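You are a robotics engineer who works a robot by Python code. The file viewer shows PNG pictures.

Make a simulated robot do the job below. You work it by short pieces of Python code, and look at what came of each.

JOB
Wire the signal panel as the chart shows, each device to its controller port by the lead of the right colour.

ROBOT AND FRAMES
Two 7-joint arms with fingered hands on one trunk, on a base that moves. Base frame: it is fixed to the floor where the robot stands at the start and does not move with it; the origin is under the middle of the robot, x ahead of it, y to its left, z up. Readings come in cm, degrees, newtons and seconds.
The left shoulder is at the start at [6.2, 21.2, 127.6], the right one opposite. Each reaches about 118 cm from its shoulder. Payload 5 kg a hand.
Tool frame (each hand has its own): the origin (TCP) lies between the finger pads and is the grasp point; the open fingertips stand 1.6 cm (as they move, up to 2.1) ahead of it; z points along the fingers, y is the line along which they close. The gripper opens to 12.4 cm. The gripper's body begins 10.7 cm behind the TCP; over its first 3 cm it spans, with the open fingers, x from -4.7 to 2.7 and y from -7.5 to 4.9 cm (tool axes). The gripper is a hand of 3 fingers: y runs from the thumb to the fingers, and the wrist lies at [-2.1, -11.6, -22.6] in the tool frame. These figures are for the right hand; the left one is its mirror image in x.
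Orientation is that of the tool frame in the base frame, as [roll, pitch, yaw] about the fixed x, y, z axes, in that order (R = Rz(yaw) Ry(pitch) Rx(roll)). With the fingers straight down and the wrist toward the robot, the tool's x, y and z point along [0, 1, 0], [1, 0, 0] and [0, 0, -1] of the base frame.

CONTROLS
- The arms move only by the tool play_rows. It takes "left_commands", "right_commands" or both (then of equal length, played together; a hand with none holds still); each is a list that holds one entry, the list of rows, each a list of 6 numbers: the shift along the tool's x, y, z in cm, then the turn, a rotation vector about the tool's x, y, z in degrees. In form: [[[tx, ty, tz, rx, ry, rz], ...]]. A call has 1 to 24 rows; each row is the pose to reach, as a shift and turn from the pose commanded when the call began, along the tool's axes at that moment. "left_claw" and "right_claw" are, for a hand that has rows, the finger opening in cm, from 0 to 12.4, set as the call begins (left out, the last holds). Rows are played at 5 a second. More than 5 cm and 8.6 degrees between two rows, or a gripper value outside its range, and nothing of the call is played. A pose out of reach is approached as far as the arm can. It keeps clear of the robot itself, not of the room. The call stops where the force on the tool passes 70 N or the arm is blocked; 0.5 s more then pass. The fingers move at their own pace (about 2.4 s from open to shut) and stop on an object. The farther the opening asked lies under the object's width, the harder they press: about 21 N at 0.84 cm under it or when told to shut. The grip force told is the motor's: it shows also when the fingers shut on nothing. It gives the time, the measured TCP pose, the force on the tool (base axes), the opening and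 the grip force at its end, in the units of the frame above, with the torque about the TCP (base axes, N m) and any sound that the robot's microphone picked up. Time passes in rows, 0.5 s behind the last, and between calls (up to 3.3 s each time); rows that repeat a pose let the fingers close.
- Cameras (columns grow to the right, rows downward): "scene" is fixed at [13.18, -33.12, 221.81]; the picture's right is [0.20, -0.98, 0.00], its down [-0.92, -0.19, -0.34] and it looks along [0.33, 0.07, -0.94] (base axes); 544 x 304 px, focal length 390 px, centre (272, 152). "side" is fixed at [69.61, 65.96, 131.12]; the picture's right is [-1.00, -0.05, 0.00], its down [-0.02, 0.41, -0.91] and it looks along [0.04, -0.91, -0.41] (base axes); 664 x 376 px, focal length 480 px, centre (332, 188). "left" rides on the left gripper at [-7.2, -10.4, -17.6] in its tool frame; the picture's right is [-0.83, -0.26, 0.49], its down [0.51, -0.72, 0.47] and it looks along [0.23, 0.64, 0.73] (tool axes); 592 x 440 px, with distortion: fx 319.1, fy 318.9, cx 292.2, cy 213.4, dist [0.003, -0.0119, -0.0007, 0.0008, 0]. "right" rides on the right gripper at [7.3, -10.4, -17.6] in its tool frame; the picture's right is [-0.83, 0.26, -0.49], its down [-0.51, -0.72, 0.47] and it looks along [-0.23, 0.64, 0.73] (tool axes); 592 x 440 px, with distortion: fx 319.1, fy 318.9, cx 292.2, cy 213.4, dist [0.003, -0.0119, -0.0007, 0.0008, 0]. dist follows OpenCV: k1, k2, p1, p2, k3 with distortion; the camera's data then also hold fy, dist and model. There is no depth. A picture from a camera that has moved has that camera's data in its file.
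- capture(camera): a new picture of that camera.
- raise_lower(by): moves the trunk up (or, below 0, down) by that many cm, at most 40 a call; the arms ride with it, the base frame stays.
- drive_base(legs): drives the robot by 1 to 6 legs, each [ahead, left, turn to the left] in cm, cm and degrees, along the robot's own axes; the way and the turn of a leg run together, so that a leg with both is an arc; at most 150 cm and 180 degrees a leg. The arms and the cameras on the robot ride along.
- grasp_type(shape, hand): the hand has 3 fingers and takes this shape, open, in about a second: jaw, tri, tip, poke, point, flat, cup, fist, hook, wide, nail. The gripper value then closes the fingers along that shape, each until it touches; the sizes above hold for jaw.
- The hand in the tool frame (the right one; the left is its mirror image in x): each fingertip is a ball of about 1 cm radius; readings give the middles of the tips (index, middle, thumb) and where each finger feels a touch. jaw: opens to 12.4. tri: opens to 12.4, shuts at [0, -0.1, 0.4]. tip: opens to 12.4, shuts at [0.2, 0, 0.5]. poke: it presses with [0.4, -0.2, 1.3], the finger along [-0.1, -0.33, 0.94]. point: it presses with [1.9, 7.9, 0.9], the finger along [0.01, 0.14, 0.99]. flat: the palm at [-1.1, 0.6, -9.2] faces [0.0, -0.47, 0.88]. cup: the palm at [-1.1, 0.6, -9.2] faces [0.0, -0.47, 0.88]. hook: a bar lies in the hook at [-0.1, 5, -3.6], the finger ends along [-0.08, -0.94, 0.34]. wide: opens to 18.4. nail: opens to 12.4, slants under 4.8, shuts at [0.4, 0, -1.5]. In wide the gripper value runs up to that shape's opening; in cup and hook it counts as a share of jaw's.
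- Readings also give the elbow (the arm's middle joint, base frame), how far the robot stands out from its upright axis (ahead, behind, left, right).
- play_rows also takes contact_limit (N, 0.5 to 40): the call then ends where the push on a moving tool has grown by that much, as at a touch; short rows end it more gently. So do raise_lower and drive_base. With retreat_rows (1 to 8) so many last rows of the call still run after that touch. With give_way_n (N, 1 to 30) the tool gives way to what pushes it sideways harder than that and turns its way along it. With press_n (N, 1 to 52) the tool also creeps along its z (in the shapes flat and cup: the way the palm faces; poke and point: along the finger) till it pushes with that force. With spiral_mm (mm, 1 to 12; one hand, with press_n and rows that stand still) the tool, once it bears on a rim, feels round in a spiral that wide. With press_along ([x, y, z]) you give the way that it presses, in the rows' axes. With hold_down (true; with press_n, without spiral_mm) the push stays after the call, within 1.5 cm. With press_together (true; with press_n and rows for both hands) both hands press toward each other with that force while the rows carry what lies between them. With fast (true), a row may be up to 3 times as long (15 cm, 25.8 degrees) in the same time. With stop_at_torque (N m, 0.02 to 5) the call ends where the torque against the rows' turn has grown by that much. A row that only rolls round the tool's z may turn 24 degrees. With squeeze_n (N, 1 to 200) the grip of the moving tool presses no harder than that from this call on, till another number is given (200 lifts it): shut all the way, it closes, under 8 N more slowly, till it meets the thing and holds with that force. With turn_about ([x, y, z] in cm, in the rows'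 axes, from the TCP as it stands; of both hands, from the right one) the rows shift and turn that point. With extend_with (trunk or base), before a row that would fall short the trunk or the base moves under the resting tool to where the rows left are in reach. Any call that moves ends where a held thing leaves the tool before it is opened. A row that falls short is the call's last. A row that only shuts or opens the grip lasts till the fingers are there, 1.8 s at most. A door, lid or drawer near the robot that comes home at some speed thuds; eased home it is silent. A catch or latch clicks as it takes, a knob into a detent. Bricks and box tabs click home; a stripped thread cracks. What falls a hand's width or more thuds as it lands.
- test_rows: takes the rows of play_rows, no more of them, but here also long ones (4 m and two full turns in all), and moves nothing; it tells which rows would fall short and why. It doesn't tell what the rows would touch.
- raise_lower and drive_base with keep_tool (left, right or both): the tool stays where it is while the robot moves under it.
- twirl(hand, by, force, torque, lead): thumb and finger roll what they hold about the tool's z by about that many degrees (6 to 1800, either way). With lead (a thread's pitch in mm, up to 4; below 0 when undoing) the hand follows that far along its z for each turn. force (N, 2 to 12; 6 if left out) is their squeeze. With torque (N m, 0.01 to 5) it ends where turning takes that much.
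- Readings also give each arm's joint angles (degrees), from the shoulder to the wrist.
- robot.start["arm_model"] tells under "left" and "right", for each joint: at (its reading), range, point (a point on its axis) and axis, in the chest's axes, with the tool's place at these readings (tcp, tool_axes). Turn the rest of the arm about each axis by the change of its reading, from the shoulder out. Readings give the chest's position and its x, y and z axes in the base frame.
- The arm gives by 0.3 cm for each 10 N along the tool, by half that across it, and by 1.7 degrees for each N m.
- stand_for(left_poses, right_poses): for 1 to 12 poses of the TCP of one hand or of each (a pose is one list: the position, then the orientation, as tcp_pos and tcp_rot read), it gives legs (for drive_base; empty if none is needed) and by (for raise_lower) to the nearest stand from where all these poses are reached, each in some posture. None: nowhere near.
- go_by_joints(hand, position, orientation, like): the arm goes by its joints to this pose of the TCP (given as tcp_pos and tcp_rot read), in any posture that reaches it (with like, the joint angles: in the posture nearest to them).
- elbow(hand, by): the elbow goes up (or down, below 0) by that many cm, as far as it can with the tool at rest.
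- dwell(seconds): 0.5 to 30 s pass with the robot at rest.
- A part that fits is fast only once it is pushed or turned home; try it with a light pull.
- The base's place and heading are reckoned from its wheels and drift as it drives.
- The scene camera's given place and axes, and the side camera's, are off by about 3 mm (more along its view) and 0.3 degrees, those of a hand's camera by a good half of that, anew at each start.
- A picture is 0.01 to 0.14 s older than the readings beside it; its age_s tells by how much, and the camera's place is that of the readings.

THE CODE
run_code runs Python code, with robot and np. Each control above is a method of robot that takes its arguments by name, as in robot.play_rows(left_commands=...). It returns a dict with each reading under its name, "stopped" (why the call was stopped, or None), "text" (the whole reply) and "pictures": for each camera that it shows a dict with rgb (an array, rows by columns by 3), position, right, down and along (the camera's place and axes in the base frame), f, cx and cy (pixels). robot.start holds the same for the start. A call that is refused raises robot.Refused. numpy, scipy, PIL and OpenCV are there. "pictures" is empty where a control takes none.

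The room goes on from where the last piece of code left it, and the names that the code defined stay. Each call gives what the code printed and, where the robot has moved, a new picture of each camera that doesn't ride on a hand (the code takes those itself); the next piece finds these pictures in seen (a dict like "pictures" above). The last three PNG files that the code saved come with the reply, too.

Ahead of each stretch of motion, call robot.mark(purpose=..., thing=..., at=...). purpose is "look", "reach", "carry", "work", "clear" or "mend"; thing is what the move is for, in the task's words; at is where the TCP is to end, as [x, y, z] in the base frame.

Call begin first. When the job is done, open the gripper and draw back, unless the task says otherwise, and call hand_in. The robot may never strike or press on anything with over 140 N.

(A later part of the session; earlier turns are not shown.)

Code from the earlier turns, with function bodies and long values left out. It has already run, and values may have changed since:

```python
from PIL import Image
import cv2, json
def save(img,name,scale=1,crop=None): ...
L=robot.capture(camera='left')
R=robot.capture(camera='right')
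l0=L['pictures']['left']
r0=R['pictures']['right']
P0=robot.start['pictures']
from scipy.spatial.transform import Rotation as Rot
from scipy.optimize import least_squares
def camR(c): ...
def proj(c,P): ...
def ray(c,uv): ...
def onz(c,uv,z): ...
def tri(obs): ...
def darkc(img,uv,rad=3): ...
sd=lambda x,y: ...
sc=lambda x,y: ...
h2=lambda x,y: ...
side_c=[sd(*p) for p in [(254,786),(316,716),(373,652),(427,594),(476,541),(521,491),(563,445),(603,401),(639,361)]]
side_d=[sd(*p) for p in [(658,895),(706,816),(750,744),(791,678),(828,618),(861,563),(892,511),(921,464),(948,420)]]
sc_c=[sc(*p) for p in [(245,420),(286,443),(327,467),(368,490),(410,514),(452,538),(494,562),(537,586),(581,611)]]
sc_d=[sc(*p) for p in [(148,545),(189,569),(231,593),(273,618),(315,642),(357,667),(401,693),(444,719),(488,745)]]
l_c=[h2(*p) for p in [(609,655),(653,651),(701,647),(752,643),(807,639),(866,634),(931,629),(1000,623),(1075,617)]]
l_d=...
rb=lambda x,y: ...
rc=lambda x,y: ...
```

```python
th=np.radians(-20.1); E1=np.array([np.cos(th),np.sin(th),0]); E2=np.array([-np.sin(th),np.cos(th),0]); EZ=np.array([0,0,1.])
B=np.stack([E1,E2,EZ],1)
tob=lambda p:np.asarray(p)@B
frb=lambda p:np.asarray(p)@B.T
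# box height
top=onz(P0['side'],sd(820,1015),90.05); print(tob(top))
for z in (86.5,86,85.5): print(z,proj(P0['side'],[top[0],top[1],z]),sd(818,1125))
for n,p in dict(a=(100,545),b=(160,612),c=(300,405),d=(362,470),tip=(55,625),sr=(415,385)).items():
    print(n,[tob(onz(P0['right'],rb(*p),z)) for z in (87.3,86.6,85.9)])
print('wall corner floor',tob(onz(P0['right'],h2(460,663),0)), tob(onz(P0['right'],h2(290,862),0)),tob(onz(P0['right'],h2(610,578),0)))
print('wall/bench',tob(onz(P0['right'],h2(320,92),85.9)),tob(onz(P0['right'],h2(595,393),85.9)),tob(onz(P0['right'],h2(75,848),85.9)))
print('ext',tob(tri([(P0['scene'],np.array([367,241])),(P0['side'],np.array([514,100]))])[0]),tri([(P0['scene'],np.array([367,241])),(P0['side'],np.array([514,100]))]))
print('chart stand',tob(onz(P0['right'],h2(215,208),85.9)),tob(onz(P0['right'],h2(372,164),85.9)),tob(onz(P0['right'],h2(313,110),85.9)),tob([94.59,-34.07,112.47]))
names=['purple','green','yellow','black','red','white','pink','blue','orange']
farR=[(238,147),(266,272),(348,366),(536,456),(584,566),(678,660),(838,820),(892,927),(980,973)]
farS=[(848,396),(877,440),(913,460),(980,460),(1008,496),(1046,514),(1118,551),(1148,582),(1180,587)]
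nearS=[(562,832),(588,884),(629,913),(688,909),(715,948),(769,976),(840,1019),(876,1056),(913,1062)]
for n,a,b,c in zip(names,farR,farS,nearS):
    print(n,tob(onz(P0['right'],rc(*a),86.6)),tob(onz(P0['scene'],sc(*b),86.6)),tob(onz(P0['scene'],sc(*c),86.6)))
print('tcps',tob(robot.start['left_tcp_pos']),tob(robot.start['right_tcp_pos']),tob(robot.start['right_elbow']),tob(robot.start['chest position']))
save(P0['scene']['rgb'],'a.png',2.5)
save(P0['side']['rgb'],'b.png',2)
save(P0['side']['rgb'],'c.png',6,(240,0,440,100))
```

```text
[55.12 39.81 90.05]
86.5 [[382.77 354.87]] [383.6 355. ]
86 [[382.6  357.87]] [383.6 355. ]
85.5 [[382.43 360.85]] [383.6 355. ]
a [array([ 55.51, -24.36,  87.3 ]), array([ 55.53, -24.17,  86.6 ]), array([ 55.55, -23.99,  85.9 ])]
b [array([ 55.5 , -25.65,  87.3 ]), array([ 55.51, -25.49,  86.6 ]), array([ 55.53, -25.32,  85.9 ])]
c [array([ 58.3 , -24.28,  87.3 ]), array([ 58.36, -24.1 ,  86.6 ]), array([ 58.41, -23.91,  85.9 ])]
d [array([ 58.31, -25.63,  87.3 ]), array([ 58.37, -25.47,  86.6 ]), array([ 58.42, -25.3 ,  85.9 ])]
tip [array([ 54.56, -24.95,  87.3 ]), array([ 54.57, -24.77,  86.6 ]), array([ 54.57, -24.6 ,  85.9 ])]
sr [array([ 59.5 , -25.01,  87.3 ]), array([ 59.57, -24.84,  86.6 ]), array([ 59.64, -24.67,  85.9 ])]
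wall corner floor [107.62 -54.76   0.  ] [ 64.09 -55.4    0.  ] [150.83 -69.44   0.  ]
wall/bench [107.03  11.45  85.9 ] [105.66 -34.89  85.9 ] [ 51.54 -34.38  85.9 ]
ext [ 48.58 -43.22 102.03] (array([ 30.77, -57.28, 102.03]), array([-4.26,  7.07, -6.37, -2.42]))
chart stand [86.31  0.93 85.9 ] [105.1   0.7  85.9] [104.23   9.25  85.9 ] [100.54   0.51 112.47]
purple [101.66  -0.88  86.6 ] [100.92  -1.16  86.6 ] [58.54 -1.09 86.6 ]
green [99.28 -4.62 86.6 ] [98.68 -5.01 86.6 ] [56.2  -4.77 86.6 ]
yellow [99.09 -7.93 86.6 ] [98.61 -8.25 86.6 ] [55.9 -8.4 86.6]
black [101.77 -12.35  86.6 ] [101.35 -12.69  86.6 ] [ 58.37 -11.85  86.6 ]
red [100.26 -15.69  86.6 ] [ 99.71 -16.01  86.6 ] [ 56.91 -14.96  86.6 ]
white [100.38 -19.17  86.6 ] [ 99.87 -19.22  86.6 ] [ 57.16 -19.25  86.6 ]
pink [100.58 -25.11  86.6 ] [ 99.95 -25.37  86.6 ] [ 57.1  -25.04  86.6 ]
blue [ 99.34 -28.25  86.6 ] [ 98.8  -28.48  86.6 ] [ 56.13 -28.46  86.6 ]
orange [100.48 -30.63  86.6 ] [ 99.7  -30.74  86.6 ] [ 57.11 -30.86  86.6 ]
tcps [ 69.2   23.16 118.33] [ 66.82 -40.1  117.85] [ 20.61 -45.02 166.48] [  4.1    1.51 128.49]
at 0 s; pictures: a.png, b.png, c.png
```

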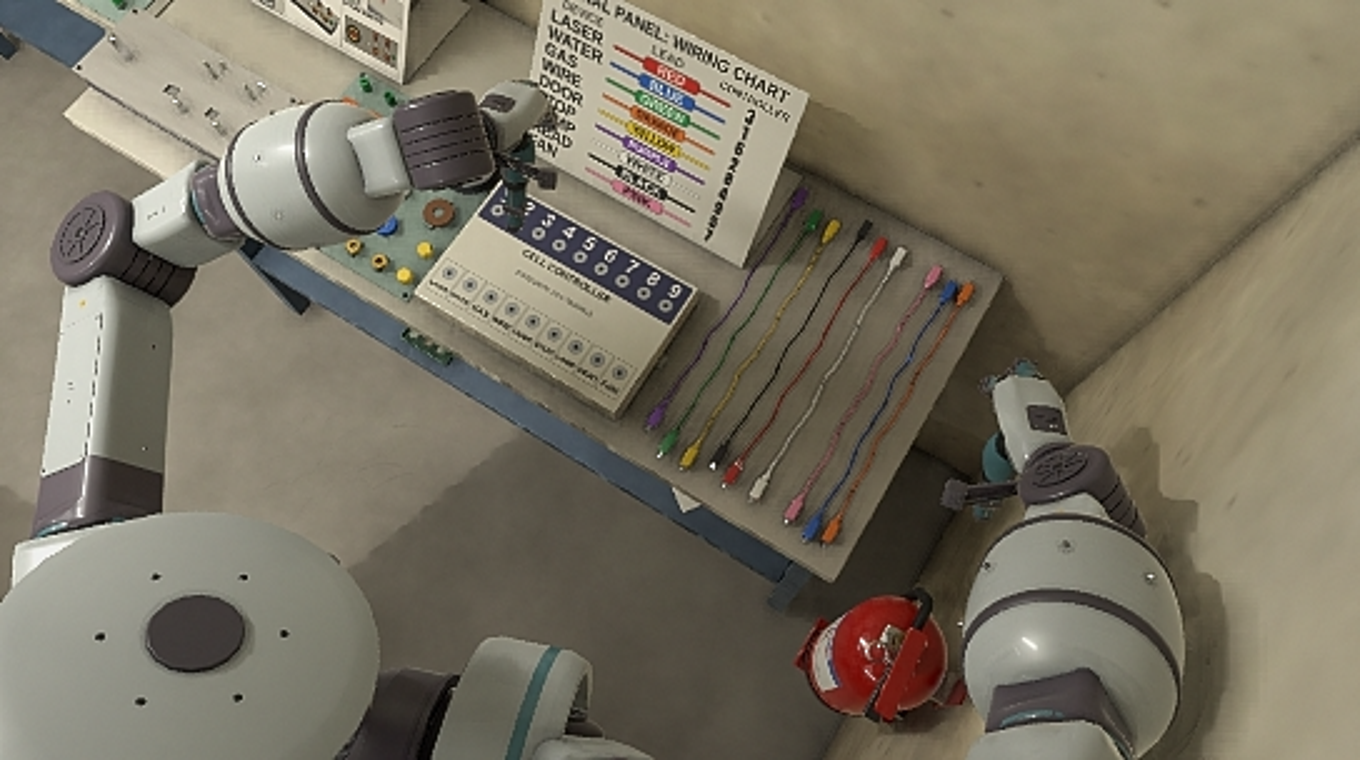

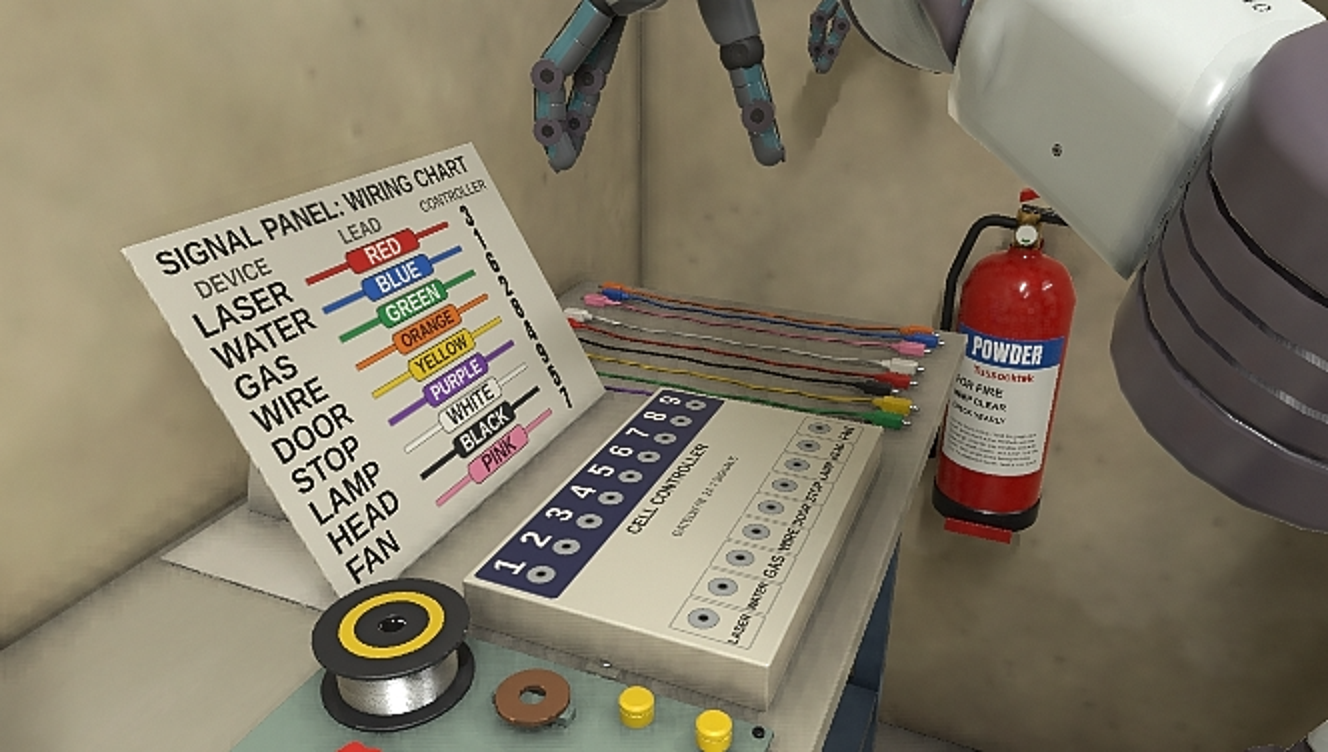

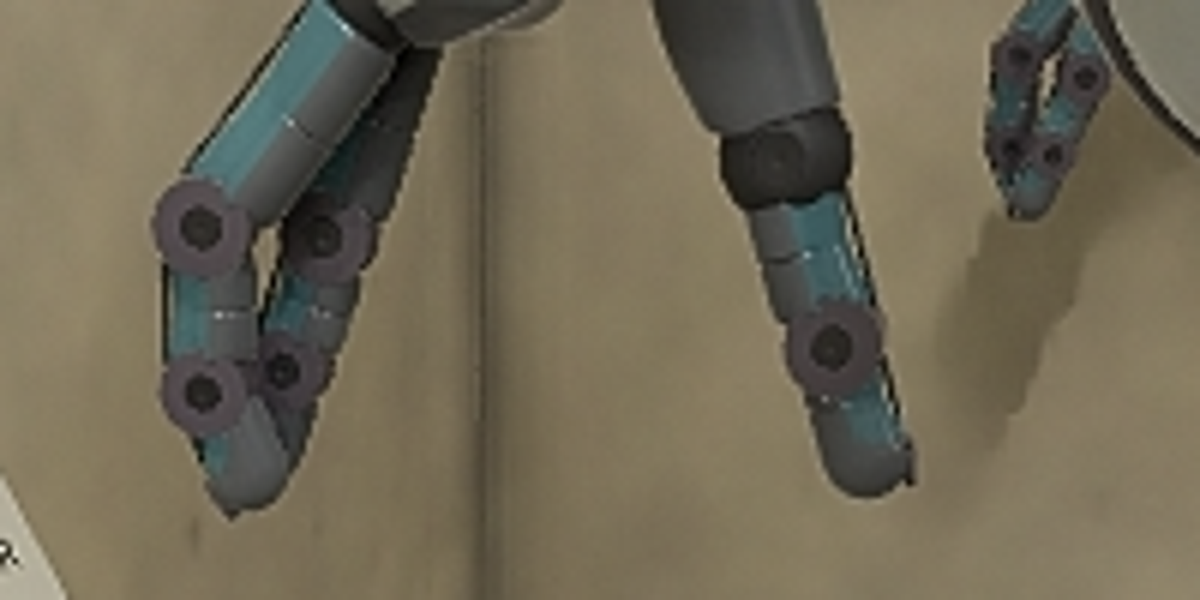

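```python
AM=robot.start['arm_model']
S={k:v for k,v in robot.start.items() if k not in('pictures','arm_model')}
def rpy2R(r): return Rot.from_euler('xyz',r,degrees=True).as_matrix()
def R2rpy(R): return Rot.from_matrix(R).as_euler('xyz',degrees=True)
def rv(v): return Rot.from_rotvec(np.radians(v)).as_matrix()
def chestT(st=None):
    st=st or S
    return np.array(st['chest position'],float),np.array(st['chest axes'],float).T
def _rod(a,t):
    K=np.array([[0,-a[2],a[1]],[a[2],0,-a[0]],[-a[1],a[0],0]]); return np.eye(3)+np.sin(t)*K+(1-np.cos(t))*K@K
AMn={h:dict(at=np.array(m['at']),pt=np.array(m['point']),ax=np.array(m['axis'])/np.linalg.norm(m['axis'],axis=1)[:,None],tcp=np.array(m['tcp']),TA=Rot.from_matrix(np.array(m['tool_axes']).T).as_matrix(),rng=np.array(m['range'])) for h,m in AM.items()}
def fk(h,q,ch=None,jac=False):
    m=AMn[h]; cp,cR=ch or chestT(); R=cR.copy(); t=cp.copy(); pts=[];axs=[]
    for i in range(7):
        p=R@m['pt'][i]+t; a=R@m['ax'][i]; pts.append(p);axs.append(a)
        Ri=_rod(m['ax'][i],np.radians(q[i]-m['at'][i]))
        t=t+R@(m['pt'][i]-Ri@m['pt'][i]); R=R@Ri
    P=R@m['tcp']+t; RT=R@m['TA']
    if jac:
        J=np.array([np.r_[np.cross(a,P-p),a*30] for p,a in zip(pts,axs)]).T
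        return P,RT,np.array(pts),J
    return P,RT,np.array(pts)
def ik(h,P,R,q0,ch=None,it=80):
    q=np.array(q0,float); rg=AMn[h]['rng']
    for k in range(it):
        p,r,pts,J=fk(h,q,ch,True)
        e=np.r_[P-p,30*Rot.from_matrix(R@r.T).as_rotvec()]
        if np.linalg.norm(e)<0.01: return q,True
        e*=min(1,15/np.linalg.norm(e))
        Jm=J.copy()
        for _ in range(2):
            dq=np.degrees(Jm.T@np.linalg.solve(Jm@Jm.T+1.0*np.eye(6),e))
            bad=((q+dq<rg[:,0])|(q+dq>rg[:,1]))
            if not bad.any(): break
            Jm[:,bad]=0
        q=np.clip(q+dq,rg[:,0],rg[:,1])
    return q,False
for h in('left','right'):
    p,r,pts=fk(h,S[h+'_joint angles']); print(p,R2rpy(r),tob(pts))
def graspR(yaw,a,s):
    # bench frame: pin direction at angle yaw (deg) from +e1
    u=np.array([np.cos(np.radians(yaw)),np.sin(np.radians(yaw)),0]); a=np.radians(a)
    z=np.cos(a)*u-np.sin(a)*EZ; x=s*(np.sin(a)*u+np.cos(a)*EZ); return np.stack([x,np.cross(z,x),z],1)
def insR(yaw,a,s):
    # pin down, tool y at angle yaw from +e1
    y=np.array([np.cos(np.radians(yaw)),np.sin(np.radians(yaw)),0]); a=np.radians(a)
    pin=np.array([s*np.sin(a),0,np.cos(a)]); yt=np.array([0,1.,0])
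    return np.stack([-EZ,y,np.cross(-EZ,y)],1)@np.stack([pin,yt,np.cross(pin,yt)],1).T
rng=np.random.default_rng(0)
def sols(h,Pb,Rb,n=40,ch=None):
    out=[]; rg=AMn[h]['rng']
    for i in range(n):
        q,ok=ik(h,frb(Pb),B@Rb,rng.uniform(rg[:,0],rg[:,1]),ch)
        if ok: out.append((min((q-rg[:,0]).min(),(rg[:,1]-q).min()),q,tob(fk(h,q,ch)[2][3])))
    return sorted(out,key=lambda x:-x[0])
for name,h,Pb,Rb in [('L near blue','left',[56.5,-28.5,87.2],graspR(180,55,-1)),('L near purple','left',[59,-1,87.2],graspR(180,55,-1)),
   ('L d1','left',[60.5,37,92],insR(-45,55,-1)),('L d9','left',[60.5,7,92],insR(-45,55,-1)),
   ('R far orange','right',[100,-30.7,87.2],graspR(0,45,-1)),('R far green','right',[99,-5,87.2],graspR(0,45,-1)),
   ('R c1','right',[73,37,92],insR(0,45,-1)),('R c9','right',[73,7,92],insR(0,45,-1))]:
    o=sols(h,np.array(Pb),Rb); print(name,len(o))
    for m,q,e in o[:5]: print('   ',round(m),q.round(),e.round())
```

```text
[ 72.87  -2.01 118.47] [179.96   0.03  90.05] [[  1.42  14.15 127.68]
 [ -1.46  22.02 127.68]
 [  8.43  32.25 125.75]
 [ 34.    53.94 122.66]
 [ 43.63  44.69 128.5 ]
 [ 57.5   21.17 141.01]
 [ 60.61  22.31 136.62]]
[ 48.86 -60.65 118.1 ] [179.92   0.04  90.02] [[ 10.22  -9.88 127.68]
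 [ 13.09 -17.74 127.68]
 [ 14.31 -25.69 139.57]
 [ 20.48 -45.18 166.34]
 [ 33.27 -46.99 159.59]
 [ 56.55 -46.15 140.63]
 [ 59.67 -45.01 136.25]]
L near blue 10
    2 [ 89. -21. -87.  53. -67.  75. 147.] [ 43.  17. 109.]
    2 [ 89. -21. -87.  53. 113. -75. -33.] [ 43.  17. 109.]
    2 [ 94. -21. -95.  53. 123. -70. -36.] [ 44.  17. 112.]
    2 [ 94. -21. -96.  53. -56.  70. 144.] [ 44.  17. 113.]
    2 [ 87. -21. -84.  53. -71.  76. 147.] [ 42.  16. 108.]
L near purple 18
    29 [ 96.   6. -93.  70. -55.  77. 137.] [ 41.  39. 113.]
    29 [ 93.   6. -87.  70. -61.  80. 139.] [ 40.  39. 111.]
    29 [ 100.    6. -100.   70.  132.  -74.  -46.] [ 42.  39. 116.]
    29 [ 101.    6. -100.   70.  133.  -73.  -46.] [ 42.  39. 116.]
    27 [ 105.    4. -108.   70.  -39.   70.  130.] [ 43.  39. 120.]
L d1 13
    17 [ 65.  51. -63. 127.   6. -58.  -4.] [  8.  63. 104.]
    17 [ 48.  43. -43. 127.   9. -60. -22.] [ 5. 57. 95.]
    17 [ 52.  45. -48. 127.   8. -59. -17.] [ 5. 59. 98.]
    17 [ 68.  52. -67. 127.   6. -57.  -2.] [  8.  64. 106.]
    17 [ 36.  28. -25. 127.  11. -63. -44.] [ 3. 46. 86.]
L d9 15
    21 [  95.   17. -102.  123.    2.  -89.   27.] [ 36.  47. 112.]
    21 [ 73.  18. -83. 123.  -8. -88.   6.] [28. 45. 98.]
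    21 [ 47.   9. -60. 123. -19. -82. -23.] [16. 33. 85.]
    21 [ 37.   2. -51. 123. -23. -77. -35.] [11. 25. 82.]
    16 [ 127.    0. -131.  123.   18.  -82.   66.] [ 44.  36. 136.]
R far orange 31
    67 [ 83.  70. -76.  69. -44.  30.  58.] [ 45. -53. 118.]
    67 [ 71.  68. -58.  69. -56.  34.  64.] [ 44. -52. 115.]
    67 [ 59.  63. -35.  69. -72.  41.  70.] [ 42. -51. 110.]
    67 [ 52.  56. -19.  69. -84.  48.  72.] [ 42. -49. 105.]
    57 [ 50.  47.  -3.  69. -97.  58.  72.] [ 42. -45. 100.]
R far green 35
    64 [ 59.  42. -27.  80.  65. -46. -78.] [ 46. -38. 100.]
    64 [ 62.  45. -34.  80.  68. -42. -76.] [ 47. -40. 102.]
    64 [ 59.  42. -27.  80.  65. -46. -78.] [ 46. -38. 100.]
    52 [  62.   44.  -32.   80. -112.   43.  104.] [ 47. -40. 101.]
    51 [  61.   44.  -32.   80. -113.   43.  103.] [ 47. -39. 101.]
R c1 19
    44 [ 65.  22. -51. 100.  16. -61.  94.] [ 48. -21.  95.]
    44 [ 69.  25. -57. 100.  17. -59. 100.] [ 50. -22.  98.]
    44 [ 77.  28. -68. 100.  19. -57. 109.] [ 53. -24. 102.]
    44 [ 64.  21. -49. 100.  16. -61.  92.] [ 47. -21.  94.]
    39 [ 59.  16. -42. 100.  14. -63.  85.] [ 44. -18.  91.]
R c9 19
    25 [ 33.   8.   8. 119.  30. -77.  38.] [ 26. -20.  82.]
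    25 [ 34.   4.  10. 119.  29. -79.  35.] [ 26. -18.  81.]
    25 [ 35.  36. -12. 119.  36. -60.  65.] [ 33. -40.  90.]
    25 [ 58.  62. -52. 119.  31. -42.  99.] [ 42. -50. 108.]
    25 [ 50.  58. -41. 119.  34. -45.  92.] [ 40. -49. 104.]
at 0 s; pictures: none, as the robot has not moved
```

```python
pe,r=tri([(P0['scene'],np.array([890,640])/2.5),(P0['side'],np.array([1028,236])/2)]); print('gauge',tob(pe),r)
pe2,r=tri([(P0['scene'],np.array([918,628])/2.5),(P0['side'],np.array([1030,195])/2)]); print('top',tob(pe2),r)
def sweep(h,Pb,Rb,q,ch,step=8):
    rg=AMn[h]['rng']; out=[q]
    for sg in(1,-1):
        qq=q.copy(); last=None
        for k in range(60):
            J=fk(h,qq,ch,True)[3]; n=np.linalg.svd(J)[2][-1]
            if last is None: n=n*sg
            elif n@last<0: n=-n
            last=n; q2=qq+n*step
            if ((q2<rg[:,0])|(q2>rg[:,1])).any(): break
            qq,ok=ik(h,frb(Pb),B@Rb,q2,ch,10)
            if not ok: break
            out.append(qq) if sg>0 else out.insert(0,qq)
    return out
def chest_at(e1,e2,head,dz=0):
    cp,cR=chestT(robot.start); Rz=rv([0,0,head]); o=np.array([-0.41,0.13,0])
    return frb([e1,e2,dz])+Rz@(cp-o),Rz@cR
keys=[('L near orange','left',[57.5,-30.8,87.2],graspR(180,55,-1),[94,-10,-95,60,-56,70,144]),('L near purple','left',[59,-1,87.2],graspR(180,55,-1),[96,6,-93,70,-55,77,137]),
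   ('L d1','left',[60.5,37,92],insR(-45,55,-1),[65,51,-63,127,6,-58,-4]),('L d9','left',[60.5,7,92],insR(-45,55,-1),[95,17,-102,123,2,-89,27]),
   ('R far orange','right',[100,-30.7,87.2],graspR(0,45,-1),[83,70,-76,69,-44,30,58]),('R far green','right',[99,-5,87.2],graspR(0,45,-1),[83,70,-76,69,-44,30,58]),
   ('R c1','right',[73,37,92],insR(0,45,-1),[77,28,-68,100,19,-57,109]),('R c9','right',[73,7,92],insR(0,45,-1),[58,62,-52,119,31,-42,99])]
for st in [(0,10,-20.1,0),(5,10,-30,0),(5,15,-35,5),(0,5,-25,8)]:
    ch=chest_at(*st); print('STAND',st)
    for name,h,Pb,Rb,q0 in keys:
        q,ok=ik(h,frb(Pb),B@Rb,q0,ch)
        if not ok: print(name,'fail'); continue
        sw=sweep(h,np.array(Pb),Rb,q,ch); el=np.array([tob(fk(h,x,ch)[2][3]) for x in sw]); rg=AMn[h]['rng']
        mg=np.array([min((x-rg[:,0]).min(),(rg[:,1]-x).min()) for x in sw])
        print('  ',name,q.round(),tob(fk(h,q,ch)[2][3]).round(),'best margin',mg.max().round(),'elbow e2',el[:,1].min().round(),el[:,1].max().round(),'z',el[:,2].min().round(),el[:,2].max().round())
```

```text
gauge [ 46.33 -43.24  96.93] [-0.12  0.18 -0.16 -0.06]
top [ 47.5  -44.7  102.07] [-1.65  2.69 -2.46 -0.92]
STAND (0, 10, -20.1, 0)
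   L near orange [ 96. -11. -92.  52. -56.  63. 150.] [ 51.  18. 113.] best margin 12.0 elbow e2 11.0 18.0 z 100.0 128.0
   L near purple [ 96.  23. -92.  83. -56.  65. 147.] [ 50.  47. 114.] best margin 35.0 elbow e2 29.0 47.0 z 90.0 136.0
   L d1 [ 53.  63. -58. 138.  -5. -72.  12.] [ 20.  72. 108.] best margin 6.0 elbow e2 13.0 74.0 z 80.0 133.0
   L d9 [  92.   23. -100.  126.    2. -104.   33.] [ 49.  46. 110.] best margin 18.0 elbow e2 13.0 47.0 z 80.0 148.0
   R far orange [ 92.  41. -75.  45. -48.  46.  49.] [ 42. -40. 114.] best margin 43.0 elbow e2 -41.0 -18.0 z 102.0 126.0
   R far green [ 98.  35. -91.  65. -66.  24.  82.] [ 46. -36. 116.] best margin 58.0 elbow e2 -36.0 -2.0 z 95.0 132.0
   R c1 [ 80.  17. -75.  97.  26. -51.  99.] [ 46. -22. 103.] best margin 41.0 elbow e2 -23.0 6.0 z 86.0 134.0
   R c9 [ 71.  48. -62. 110.  48. -39.  77.] [ 33. -45. 106.] best margin 34.0 elbow e2 -46.0 6.0 z 83.0 134.0
STAND (5, 10, -30, 0)
   L near orange [ 97.   5. -94.  72. -59.  52. 161.] [ 60.  23. 113.] best margin 25.0 elbow e2 7.0 23.0 z 92.0 135.0
   L near purple [ 95.  39. -93.  98. -58.  57. 153.] [ 57.  50. 115.] best margin 31.0 elbow e2 29.0 50.0 z 86.0 137.0
L d1 fail
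   L d9 [  75.   31.  -87.  135.  -11. -114.   24.] [ 52.  45. 101.] best margin 9.0 elbow e2 12.0 45.0 z 80.0 106.0
   R far orange [ 93.  34. -78.  50. -51.  45.  53.] [ 42. -43. 114.] best margin 48.0 elbow e2 -43.0 -18.0 z 100.0 128.0
   R far green [ 99.  26. -94.  68. -70.  23.  87.] [ 47. -37. 116.] best margin 49.0 elbow e2 -37.0 -1.0 z 94.0 133.0
   R c1 [ 79.   8. -79.  98.  24. -53.  99.] [ 47. -22. 101.] best margin 32.0 elbow e2 -23.0 5.0 z 86.0 135.0
   R c9 [ 73.  39. -66. 112.  46. -43.  75.] [ 33. -44. 103.] best margin 32.0 elbow e2 -47.0 3.0 z 83.0 134.0
STAND (5, 15, -35, 5)
   L near orange [ 93.   4. -94.  65. -59.  51. 158.] [ 60.  22. 116.] best margin 24.0 elbow e2 9.0 22.0 z 98.0 134.0
   L near purple [ 91.  39. -94.  95. -60.  52. 152.] [ 59.  50. 117.] best margin 30.0 elbow e2 30.0 51.0 z 89.0 139.0
L d1 fail
   L d9 [ 39.  20. -56. 129. -37. -99.  -4.] [34. 43. 89.] best margin 15.0 elbow e2 18.0 46.0 z 85.0 106.0
   R far orange [ 93.  20. -75.  25. -48.  55.  37.] [ 44. -31. 117.] best margin 23.0 elbow e2 -31.0 -21.0 z 112.0 123.0
   R far green [ 93.  20. -87.  58. -63.  29.  70.] [ 44. -31. 116.] best margin 43.0 elbow e2 -31.0 0.0 z 100.0 132.0
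   R c1 [ 77.   8. -82.  96.  25. -46.  95.] [ 43. -21. 105.] best margin 32.0 elbow e2 -22.0 9.0 z 89.0 135.0
   R c9 [ 74.  38. -72. 106.  52. -35.  67.] [ 29. -41. 108.] best margin 38.0 elbow e2 -43.0 4.0 z 87.0 134.0
STAND (0, 5, -25, 8)
   L near orange [ 91.   0. -94.  58. -57.  59. 147.] [ 52.  18. 117.] best margin 23.0 elbow e2 4.0 18.0 z 101.0 134.0
   L near purple [ 90.  32. -92.  83. -56.  63. 140.] [ 49.  45. 119.] best margin 39.0 elbow e2 26.0 45.0 z 95.0 138.0
   L d1 [ 41.  73. -57. 133. -16. -62.  26.] [ 19.  70. 120.] best margin 11.0 elbow e2 11.0 70.0 z 88.0 134.0
   L d9 [  87.   33. -105.  126.   -6.  -99.   39.] [ 47.  46. 116.] best margin 18.0 elbow e2 8.0 47.0 z 88.0 141.0
   R far orange [ 89.  27. -75.  33. -48.  45.  42.] [ 43. -39. 118.] best margin 31.0 elbow e2 -39.0 -23.0 z 110.0 127.0
   R far green [ 92.  21. -88.  53. -64.  23.  74.] [ 46. -34. 118.] best margin 44.0 elbow e2 -34.0 -6.0 z 103.0 132.0
   R c1 [ 77.   5. -80.  84.  21. -44.  99.] [ 43. -21. 107.] best margin 29.0 elbow e2 -22.0 1.0 z 95.0 134.0
   R c9 [ 69.  35. -67. 101.  40. -36.  76.] [ 33. -44. 108.] best margin 43.0 elbow e2 -46.0 -0.0 z 90.0 135.0
at 0 s; pictures: none, as the robot has not moved
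```

```python
def upd(r):
    global S
    for k,v in r.items():
        if k not in('pictures',): S[k]=v
    return r
robot.mark(purpose='reach',thing='leads on the bench',at=[70,-21,118])
r=upd(robot.grasp_type(shape='tip',hand='left'))
r=upd(robot.grasp_type(shape='tip',hand='right'))
print(r['text'])
sdp=robot.capture(camera='side')['pictures']['side']; save(sdp['rgb'],'a.png',6,(240,0,440,100))
PL=robot.capture(camera='left')['pictures']['left']; save(PL['rgb'],'b.png',2)
t=robot.test_rows(right_commands=[[[10,10,0,0,0,0]]]); print(t)
```

```text
time_s: 1.8
left_tcp_pos: [72.94, -2.03, 118.34]
left_tcp_rot: [180.0, 0.0, 90.0]
left_wrist_force: [0.1, -0.3, 0.4]
left_torque: [0.02, 0.01, 0.02]
left_gripper_width: 11.92
left_finger_force: 0.0
left_shape: tip
left_fingertips: [[-0.02, 6.66, 0.4], [1.27, -0.42, -5.62], [0.04, -7.13, 0.19]]
left_joint angles: [105.2, 25.6, -62.8, 107.2, 51.7, -103.5, 66.9]
left_elbow: [50.45, 38.85, 122.43]
right_tcp_pos: [48.96, -60.62, 117.86]
right_tcp_rot: [179.9, 0.1, 90.1]
right_wrist_force: [-0.5, 0.1, -1.3]
right_torque: [-0.01, -0.01, 0.0]
right_gripper_width: 11.92
right_finger_force: 0.0
right_shape: tip
right_fingertips: [[0.16, 6.65, 0.42], [-1.29, -0.41, -5.12], [0.02, -7.18, 0.23]]
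right_joint angles: [31.5, 146.7, -42.7, 118.2, -3.2, 18.5, 130.9]
right_elbow: [3.88, -49.36, 166.48]
trunk travel left (down, up): [-46.8, 9.6]
robot x, y, heading: [-0.41, 0.13, 0.0]
stands out: [80.9, 26.0, 47.6, 71.0]
chest position: [4.37, 0.01, 128.49]
chest axes: [[0.915, 0.0, -0.4035], [0.0, 1.0, 0.0], [0.4035, 0.0, 0.915]]
{'stopped': None, 'text': 'every row is in reach\nright fingertips at the last pose, as now bent (base frame): [[65.6, -50.6, 117.7], [58.5, -51.9, 123.2], [51.7, -50.6, 117.8]]', 'every row is in reach': '', 'right fingertips at the last pose, as now bent (base frame)': [[65.6, -50.6, 117.7], [58.5, -51.9, 123.2], [51.7, -50.6, 117.8]], 'pictures': {}}
at 2 s; pictures: scene, side, a.png, b.png
```

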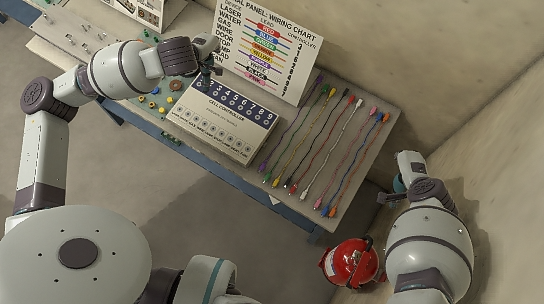

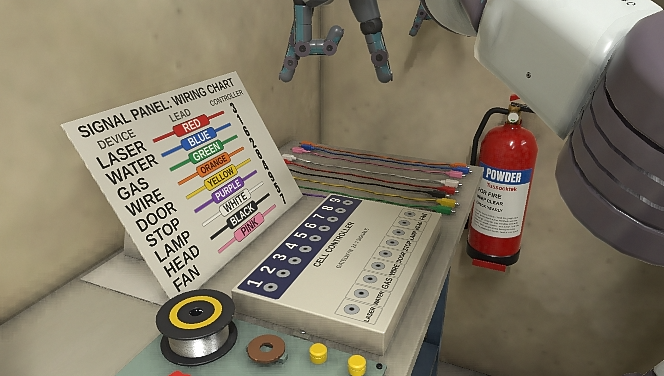

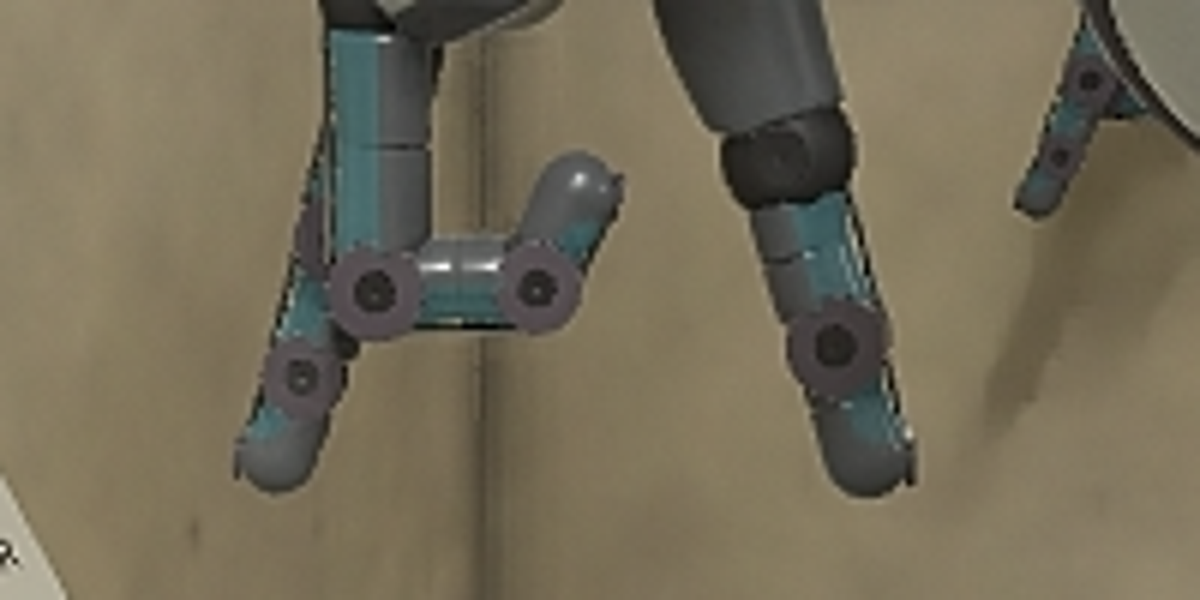

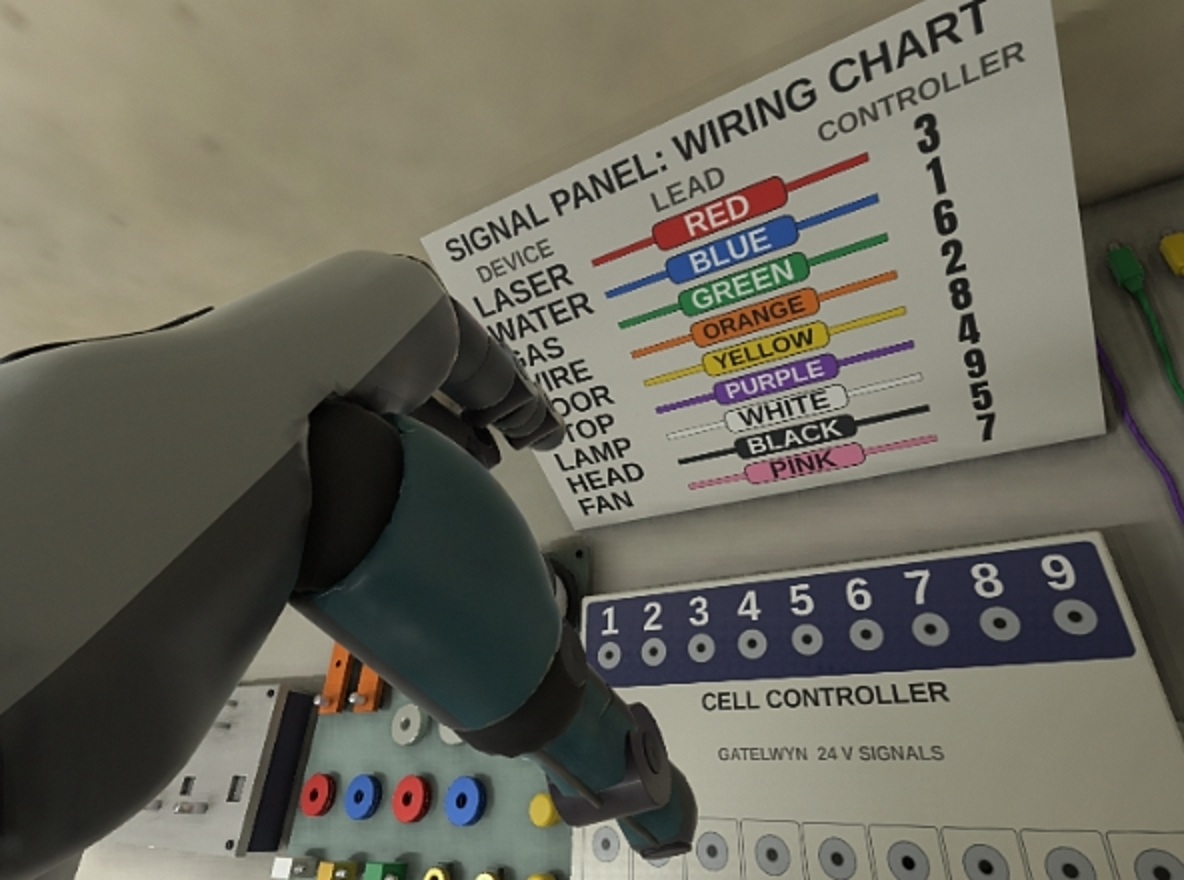

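```python
keys=[('L near orange','left',[57.5,-31.5,87.2],graspR(180,55,-1),[94,-10,-95,60,-56,70,144]),('L near purple','left',[59,-1,87.2],graspR(180,55,-1),[96,6,-93,70,-55,77,137]),
   ('L d1','left',[60.5,37,92],insR(-90,55,-1),[65,51,-63,127,6,-58,-4]),('L d9','left',[60.5,7,92],insR(-90,55,-1),[95,17,-102,123,2,-89,27]),
   ('L c1','left',[73,37,92],insR(-90,55,-1),[65,51,-63,127,6,-58,-4]),
   ('R far orange','right',[100,-31.5,87.2],graspR(0,45,-1),[83,70,-76,69,-44,30,58]),('R far green','right',[99,-5,87.2],graspR(0,45,-1),[83,70,-76,69,-44,30,58]),
   ('R c2','right',[73,33,92],insR(0,45,-1),[77,28,-68,100,19,-57,109]),('R d2','right',[60.5,33,92],insR(-20,45,-1),[77,28,-68,100,19,-57,109]),('R c9','right',[73,7,92],insR(0,45,-1),[58,62,-52,119,31,-42,99])]
for st in [(0,8,-22,0),(2,8,-25,0)]:
    ch=chest_at(*st); print('STAND',st)
    for name,h,Pb,Rb,q0 in keys:
        q,ok=ik(h,frb(Pb),B@Rb,q0,ch)
        if not ok: print(name,'fail'); continue
        sw=sweep(h,np.array(Pb),Rb,q,ch); el=np.array([tob(fk(h,x,ch)[2][3]) for x in sw]); rg=AMn[h]['rng']
        mg=np.array([min((x-rg[:,0]).min(),(rg[:,1]-x).min()) for x in sw])
        i=np.argmin(abs(el[:,2]-120)+ (0.3*abs(el[:,1]-(60 if h=='left' else -60))))
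        print('  ',name,sw[i].round(),el[i].round(),'margin',mg[i].round(),'elbow e2',el[:,1].min().round(),el[:,1].max().round(),'z',el[:,2].min().round(),el[:,2].max().round())
```

```text
STAND (0, 8, -22, 0)
   L near orange [ 105.   -8. -110.   57.  -34.   54.  143.] [ 53.  17. 119.] margin 15.0 elbow e2 8.0 19.0 z 98.0 130.0
   L near purple [ 105.   27. -106.   85.  -43.   58.  139.] [ 52.  46. 120.] margin 33.0 elbow e2 29.0 47.0 z 89.0 137.0
   L d1 [ 16.  83. -20. 129.  55. -11. -54.] [ 11.  76. 120.] margin 15.0 elbow e2 18.0 76.0 z 80.0 127.0
   L d9 [ 102.   48. -111.  134.   -3.  -48.   19.] [ 42.  61. 120.] margin 10.0 elbow e2 13.0 62.0 z 80.0 138.0
   L c1 [ 82.  76. -81. 114.  79. -11. -73.] [ 22.  74. 120.] margin 30.0 elbow e2 13.0 74.0 z 82.0 132.0
   R far orange [ 104.   38. -107.   44.  -17.   41.   38.] [ 44. -42. 120.] margin 40.0 elbow e2 -42.0 -20.0 z 102.0 126.0
   R far green [ 105.   30. -104.   64.  -50.   19.   76.] [ 48. -36. 120.] margin 43.0 elbow e2 -36.0 -3.0 z 95.0 131.0
   R c2 [ 106.   16. -107.   97.   23.  -38.  133.] [ 52. -25. 121.] margin 39.0 elbow e2 -27.0 3.0 z 86.0 134.0
   R d2 [ 105.   11. -110.  116.   15.  -76.  158.] [ 52. -21. 119.] margin 14.0 elbow e2 -24.0 4.0 z 82.0 126.0
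   R c9 [ 103.   46. -103.  109.   33.  -26.  111.] [ 40. -47. 120.] margin 35.0 elbow e2 -47.0 4.0 z 83.0 134.0
STAND (2, 8, -25, 0)
   L near orange [ 106.   -3. -110.   64.  -35.   50.  146.] [ 57.  19. 120.] margin 20.0 elbow e2 6.0 20.0 z 95.0 133.0
   L near purple [ 105.   32. -107.   91.  -44.   55.  142.] [ 54.  47. 121.] margin 30.0 elbow e2 28.0 48.0 z 88.0 137.0
   L d1 [ 139.   96. -147.  132.   36.   -8.  -35.] [ 13.  76. 124.] margin 0.0 elbow e2 54.0 76.0 z 124.0 151.0
   L d9 [ 102.   51. -112.  137.   -6.  -51.   20.] [ 45.  61. 120.] margin 7.0 elbow e2 12.0 63.0 z 80.0 137.0
   L c1 [ 59.  81. -58. 118.  75. -11. -70.] [ 22.  74. 120.] margin 26.0 elbow e2 15.0 74.0 z 82.0 130.0
   R far orange [ 105.   37. -107.   47.  -18.   39.   39.] [ 44. -43. 120.] margin 40.0 elbow e2 -43.0 -20.0 z 101.0 127.0
   R far green [ 105.   28. -105.   66.  -52.   18.   78.] [ 48. -37. 120.] margin 42.0 elbow e2 -37.0 -3.0 z 95.0 132.0
   R c2 [ 106.   13. -108.   99.   23.  -39.  134.] [ 53. -26. 121.] margin 36.0 elbow e2 -27.0 4.0 z 86.0 134.0
   R d2 [ 105.    8. -110.  116.   14.  -77.  158.] [ 53. -21. 119.] margin 14.0 elbow e2 -24.0 5.0 z 82.0 125.0
   R c9 [ 103.   43. -103.  110.   32.  -27.  111.] [ 40. -47. 120.] margin 34.0 elbow e2 -47.0 2.0 z 83.0 134.0
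at 2 s; pictures: none, as the robot has not moved
```

```python
robot.mark(purpose='reach',thing='orange lead',at=[49,-60.6,117.9])
r=upd(robot.drive_base(legs=[[1.5,7.8,-21]],keep_tool='right'))
print(r['text'])
def show():
    for h in('left','right'):
        p,R,pts=fk(h,S[h+'_joint angles'])
        print(h,'tcp',tob(S[h+'_tcp_pos']),'q',np.round(S[h+'_joint angles']),'elbow',tob(S[h+'_elbow']).round(),'wrist',tob(pts[5]).round(),'F',tob(S[h+'_wrist_force']),'w',S[h+'_gripper_width'],'g',S[h+'_finger_force'])
show()
def cap(c): return robot.capture(camera=c)['pictures'][c]
PL=cap('left');PR=cap('right'); save(PL['rgb'],'a.png',2); save(PR['rgb'],'b.png',2)
```

```text
time_s: 5.7
left_tcp_pos: [70.04, -21.49, 118.38]
left_tcp_rot: [-180.0, -0.1, 68.4]
left_wrist_force: [1.0, -0.5, -0.3]
left_torque: [0.0, 0.01, 0.01]
left_gripper_width: 11.92
left_finger_force: 0.0
left_shape: tip
left_fingertips: [[-0.02, 6.66, 0.4], [1.27, -0.42, -5.62], [0.04, -7.13, 0.19]]
left_joint angles: [105.2, 25.6, -62.8, 107.2, 51.7, -103.5, 66.9]
left_elbow: [64.15, 25.01, 122.76]
right_tcp_pos: [48.22, -61.16, 118.04]
right_tcp_rot: [179.8, -0.3, 89.4]
right_wrist_force: [0.5, 0.8, 0.1]
right_torque: [0.02, -0.01, -0.05]
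right_gripper_width: 11.92
right_finger_force: 0.1
right_shape: tip
right_fingertips: [[0.0, 6.71, 0.37], [-1.33, -0.37, -5.7], [0.02, -7.18, 0.23]]
right_joint angles: [8.9, 143.6, -13.0, 105.3, -3.1, 23.9, 130.1]
right_elbow: [2.68, -46.65, 163.23]
trunk travel left (down, up): [-46.8, 9.6]
robot x, y, heading: [2.89, 7.16, -21.7]
stands out: [80.9, 26.0, 47.6, 63.1]
chest position: [6.94, 5.66, 128.43]
chest axes: [[0.8507, -0.3362, -0.4041], [0.3675, 0.93, 0.0], [0.3758, -0.1485, 0.9147]]
left tcp [ 73.16   3.89 118.38] q [ 105.   26.  -63.  107.   52. -104.   67.] elbow [ 52.  46. 123.] wrist [ 61.   6. 141.] F [ 1.11 -0.13 -0.3 ] w 11.92 g 0.0
right tcp [ 66.3  -40.86 118.04] q [  9. 144. -13. 105.  -3.  24. 130.] elbow [ 19. -43. 163.] wrist [ 56. -47. 141.] F [0.19 0.92 0.1 ] w 11.92 g 0.1
at 6 s; pictures: scene, side, a.png, b.png
```

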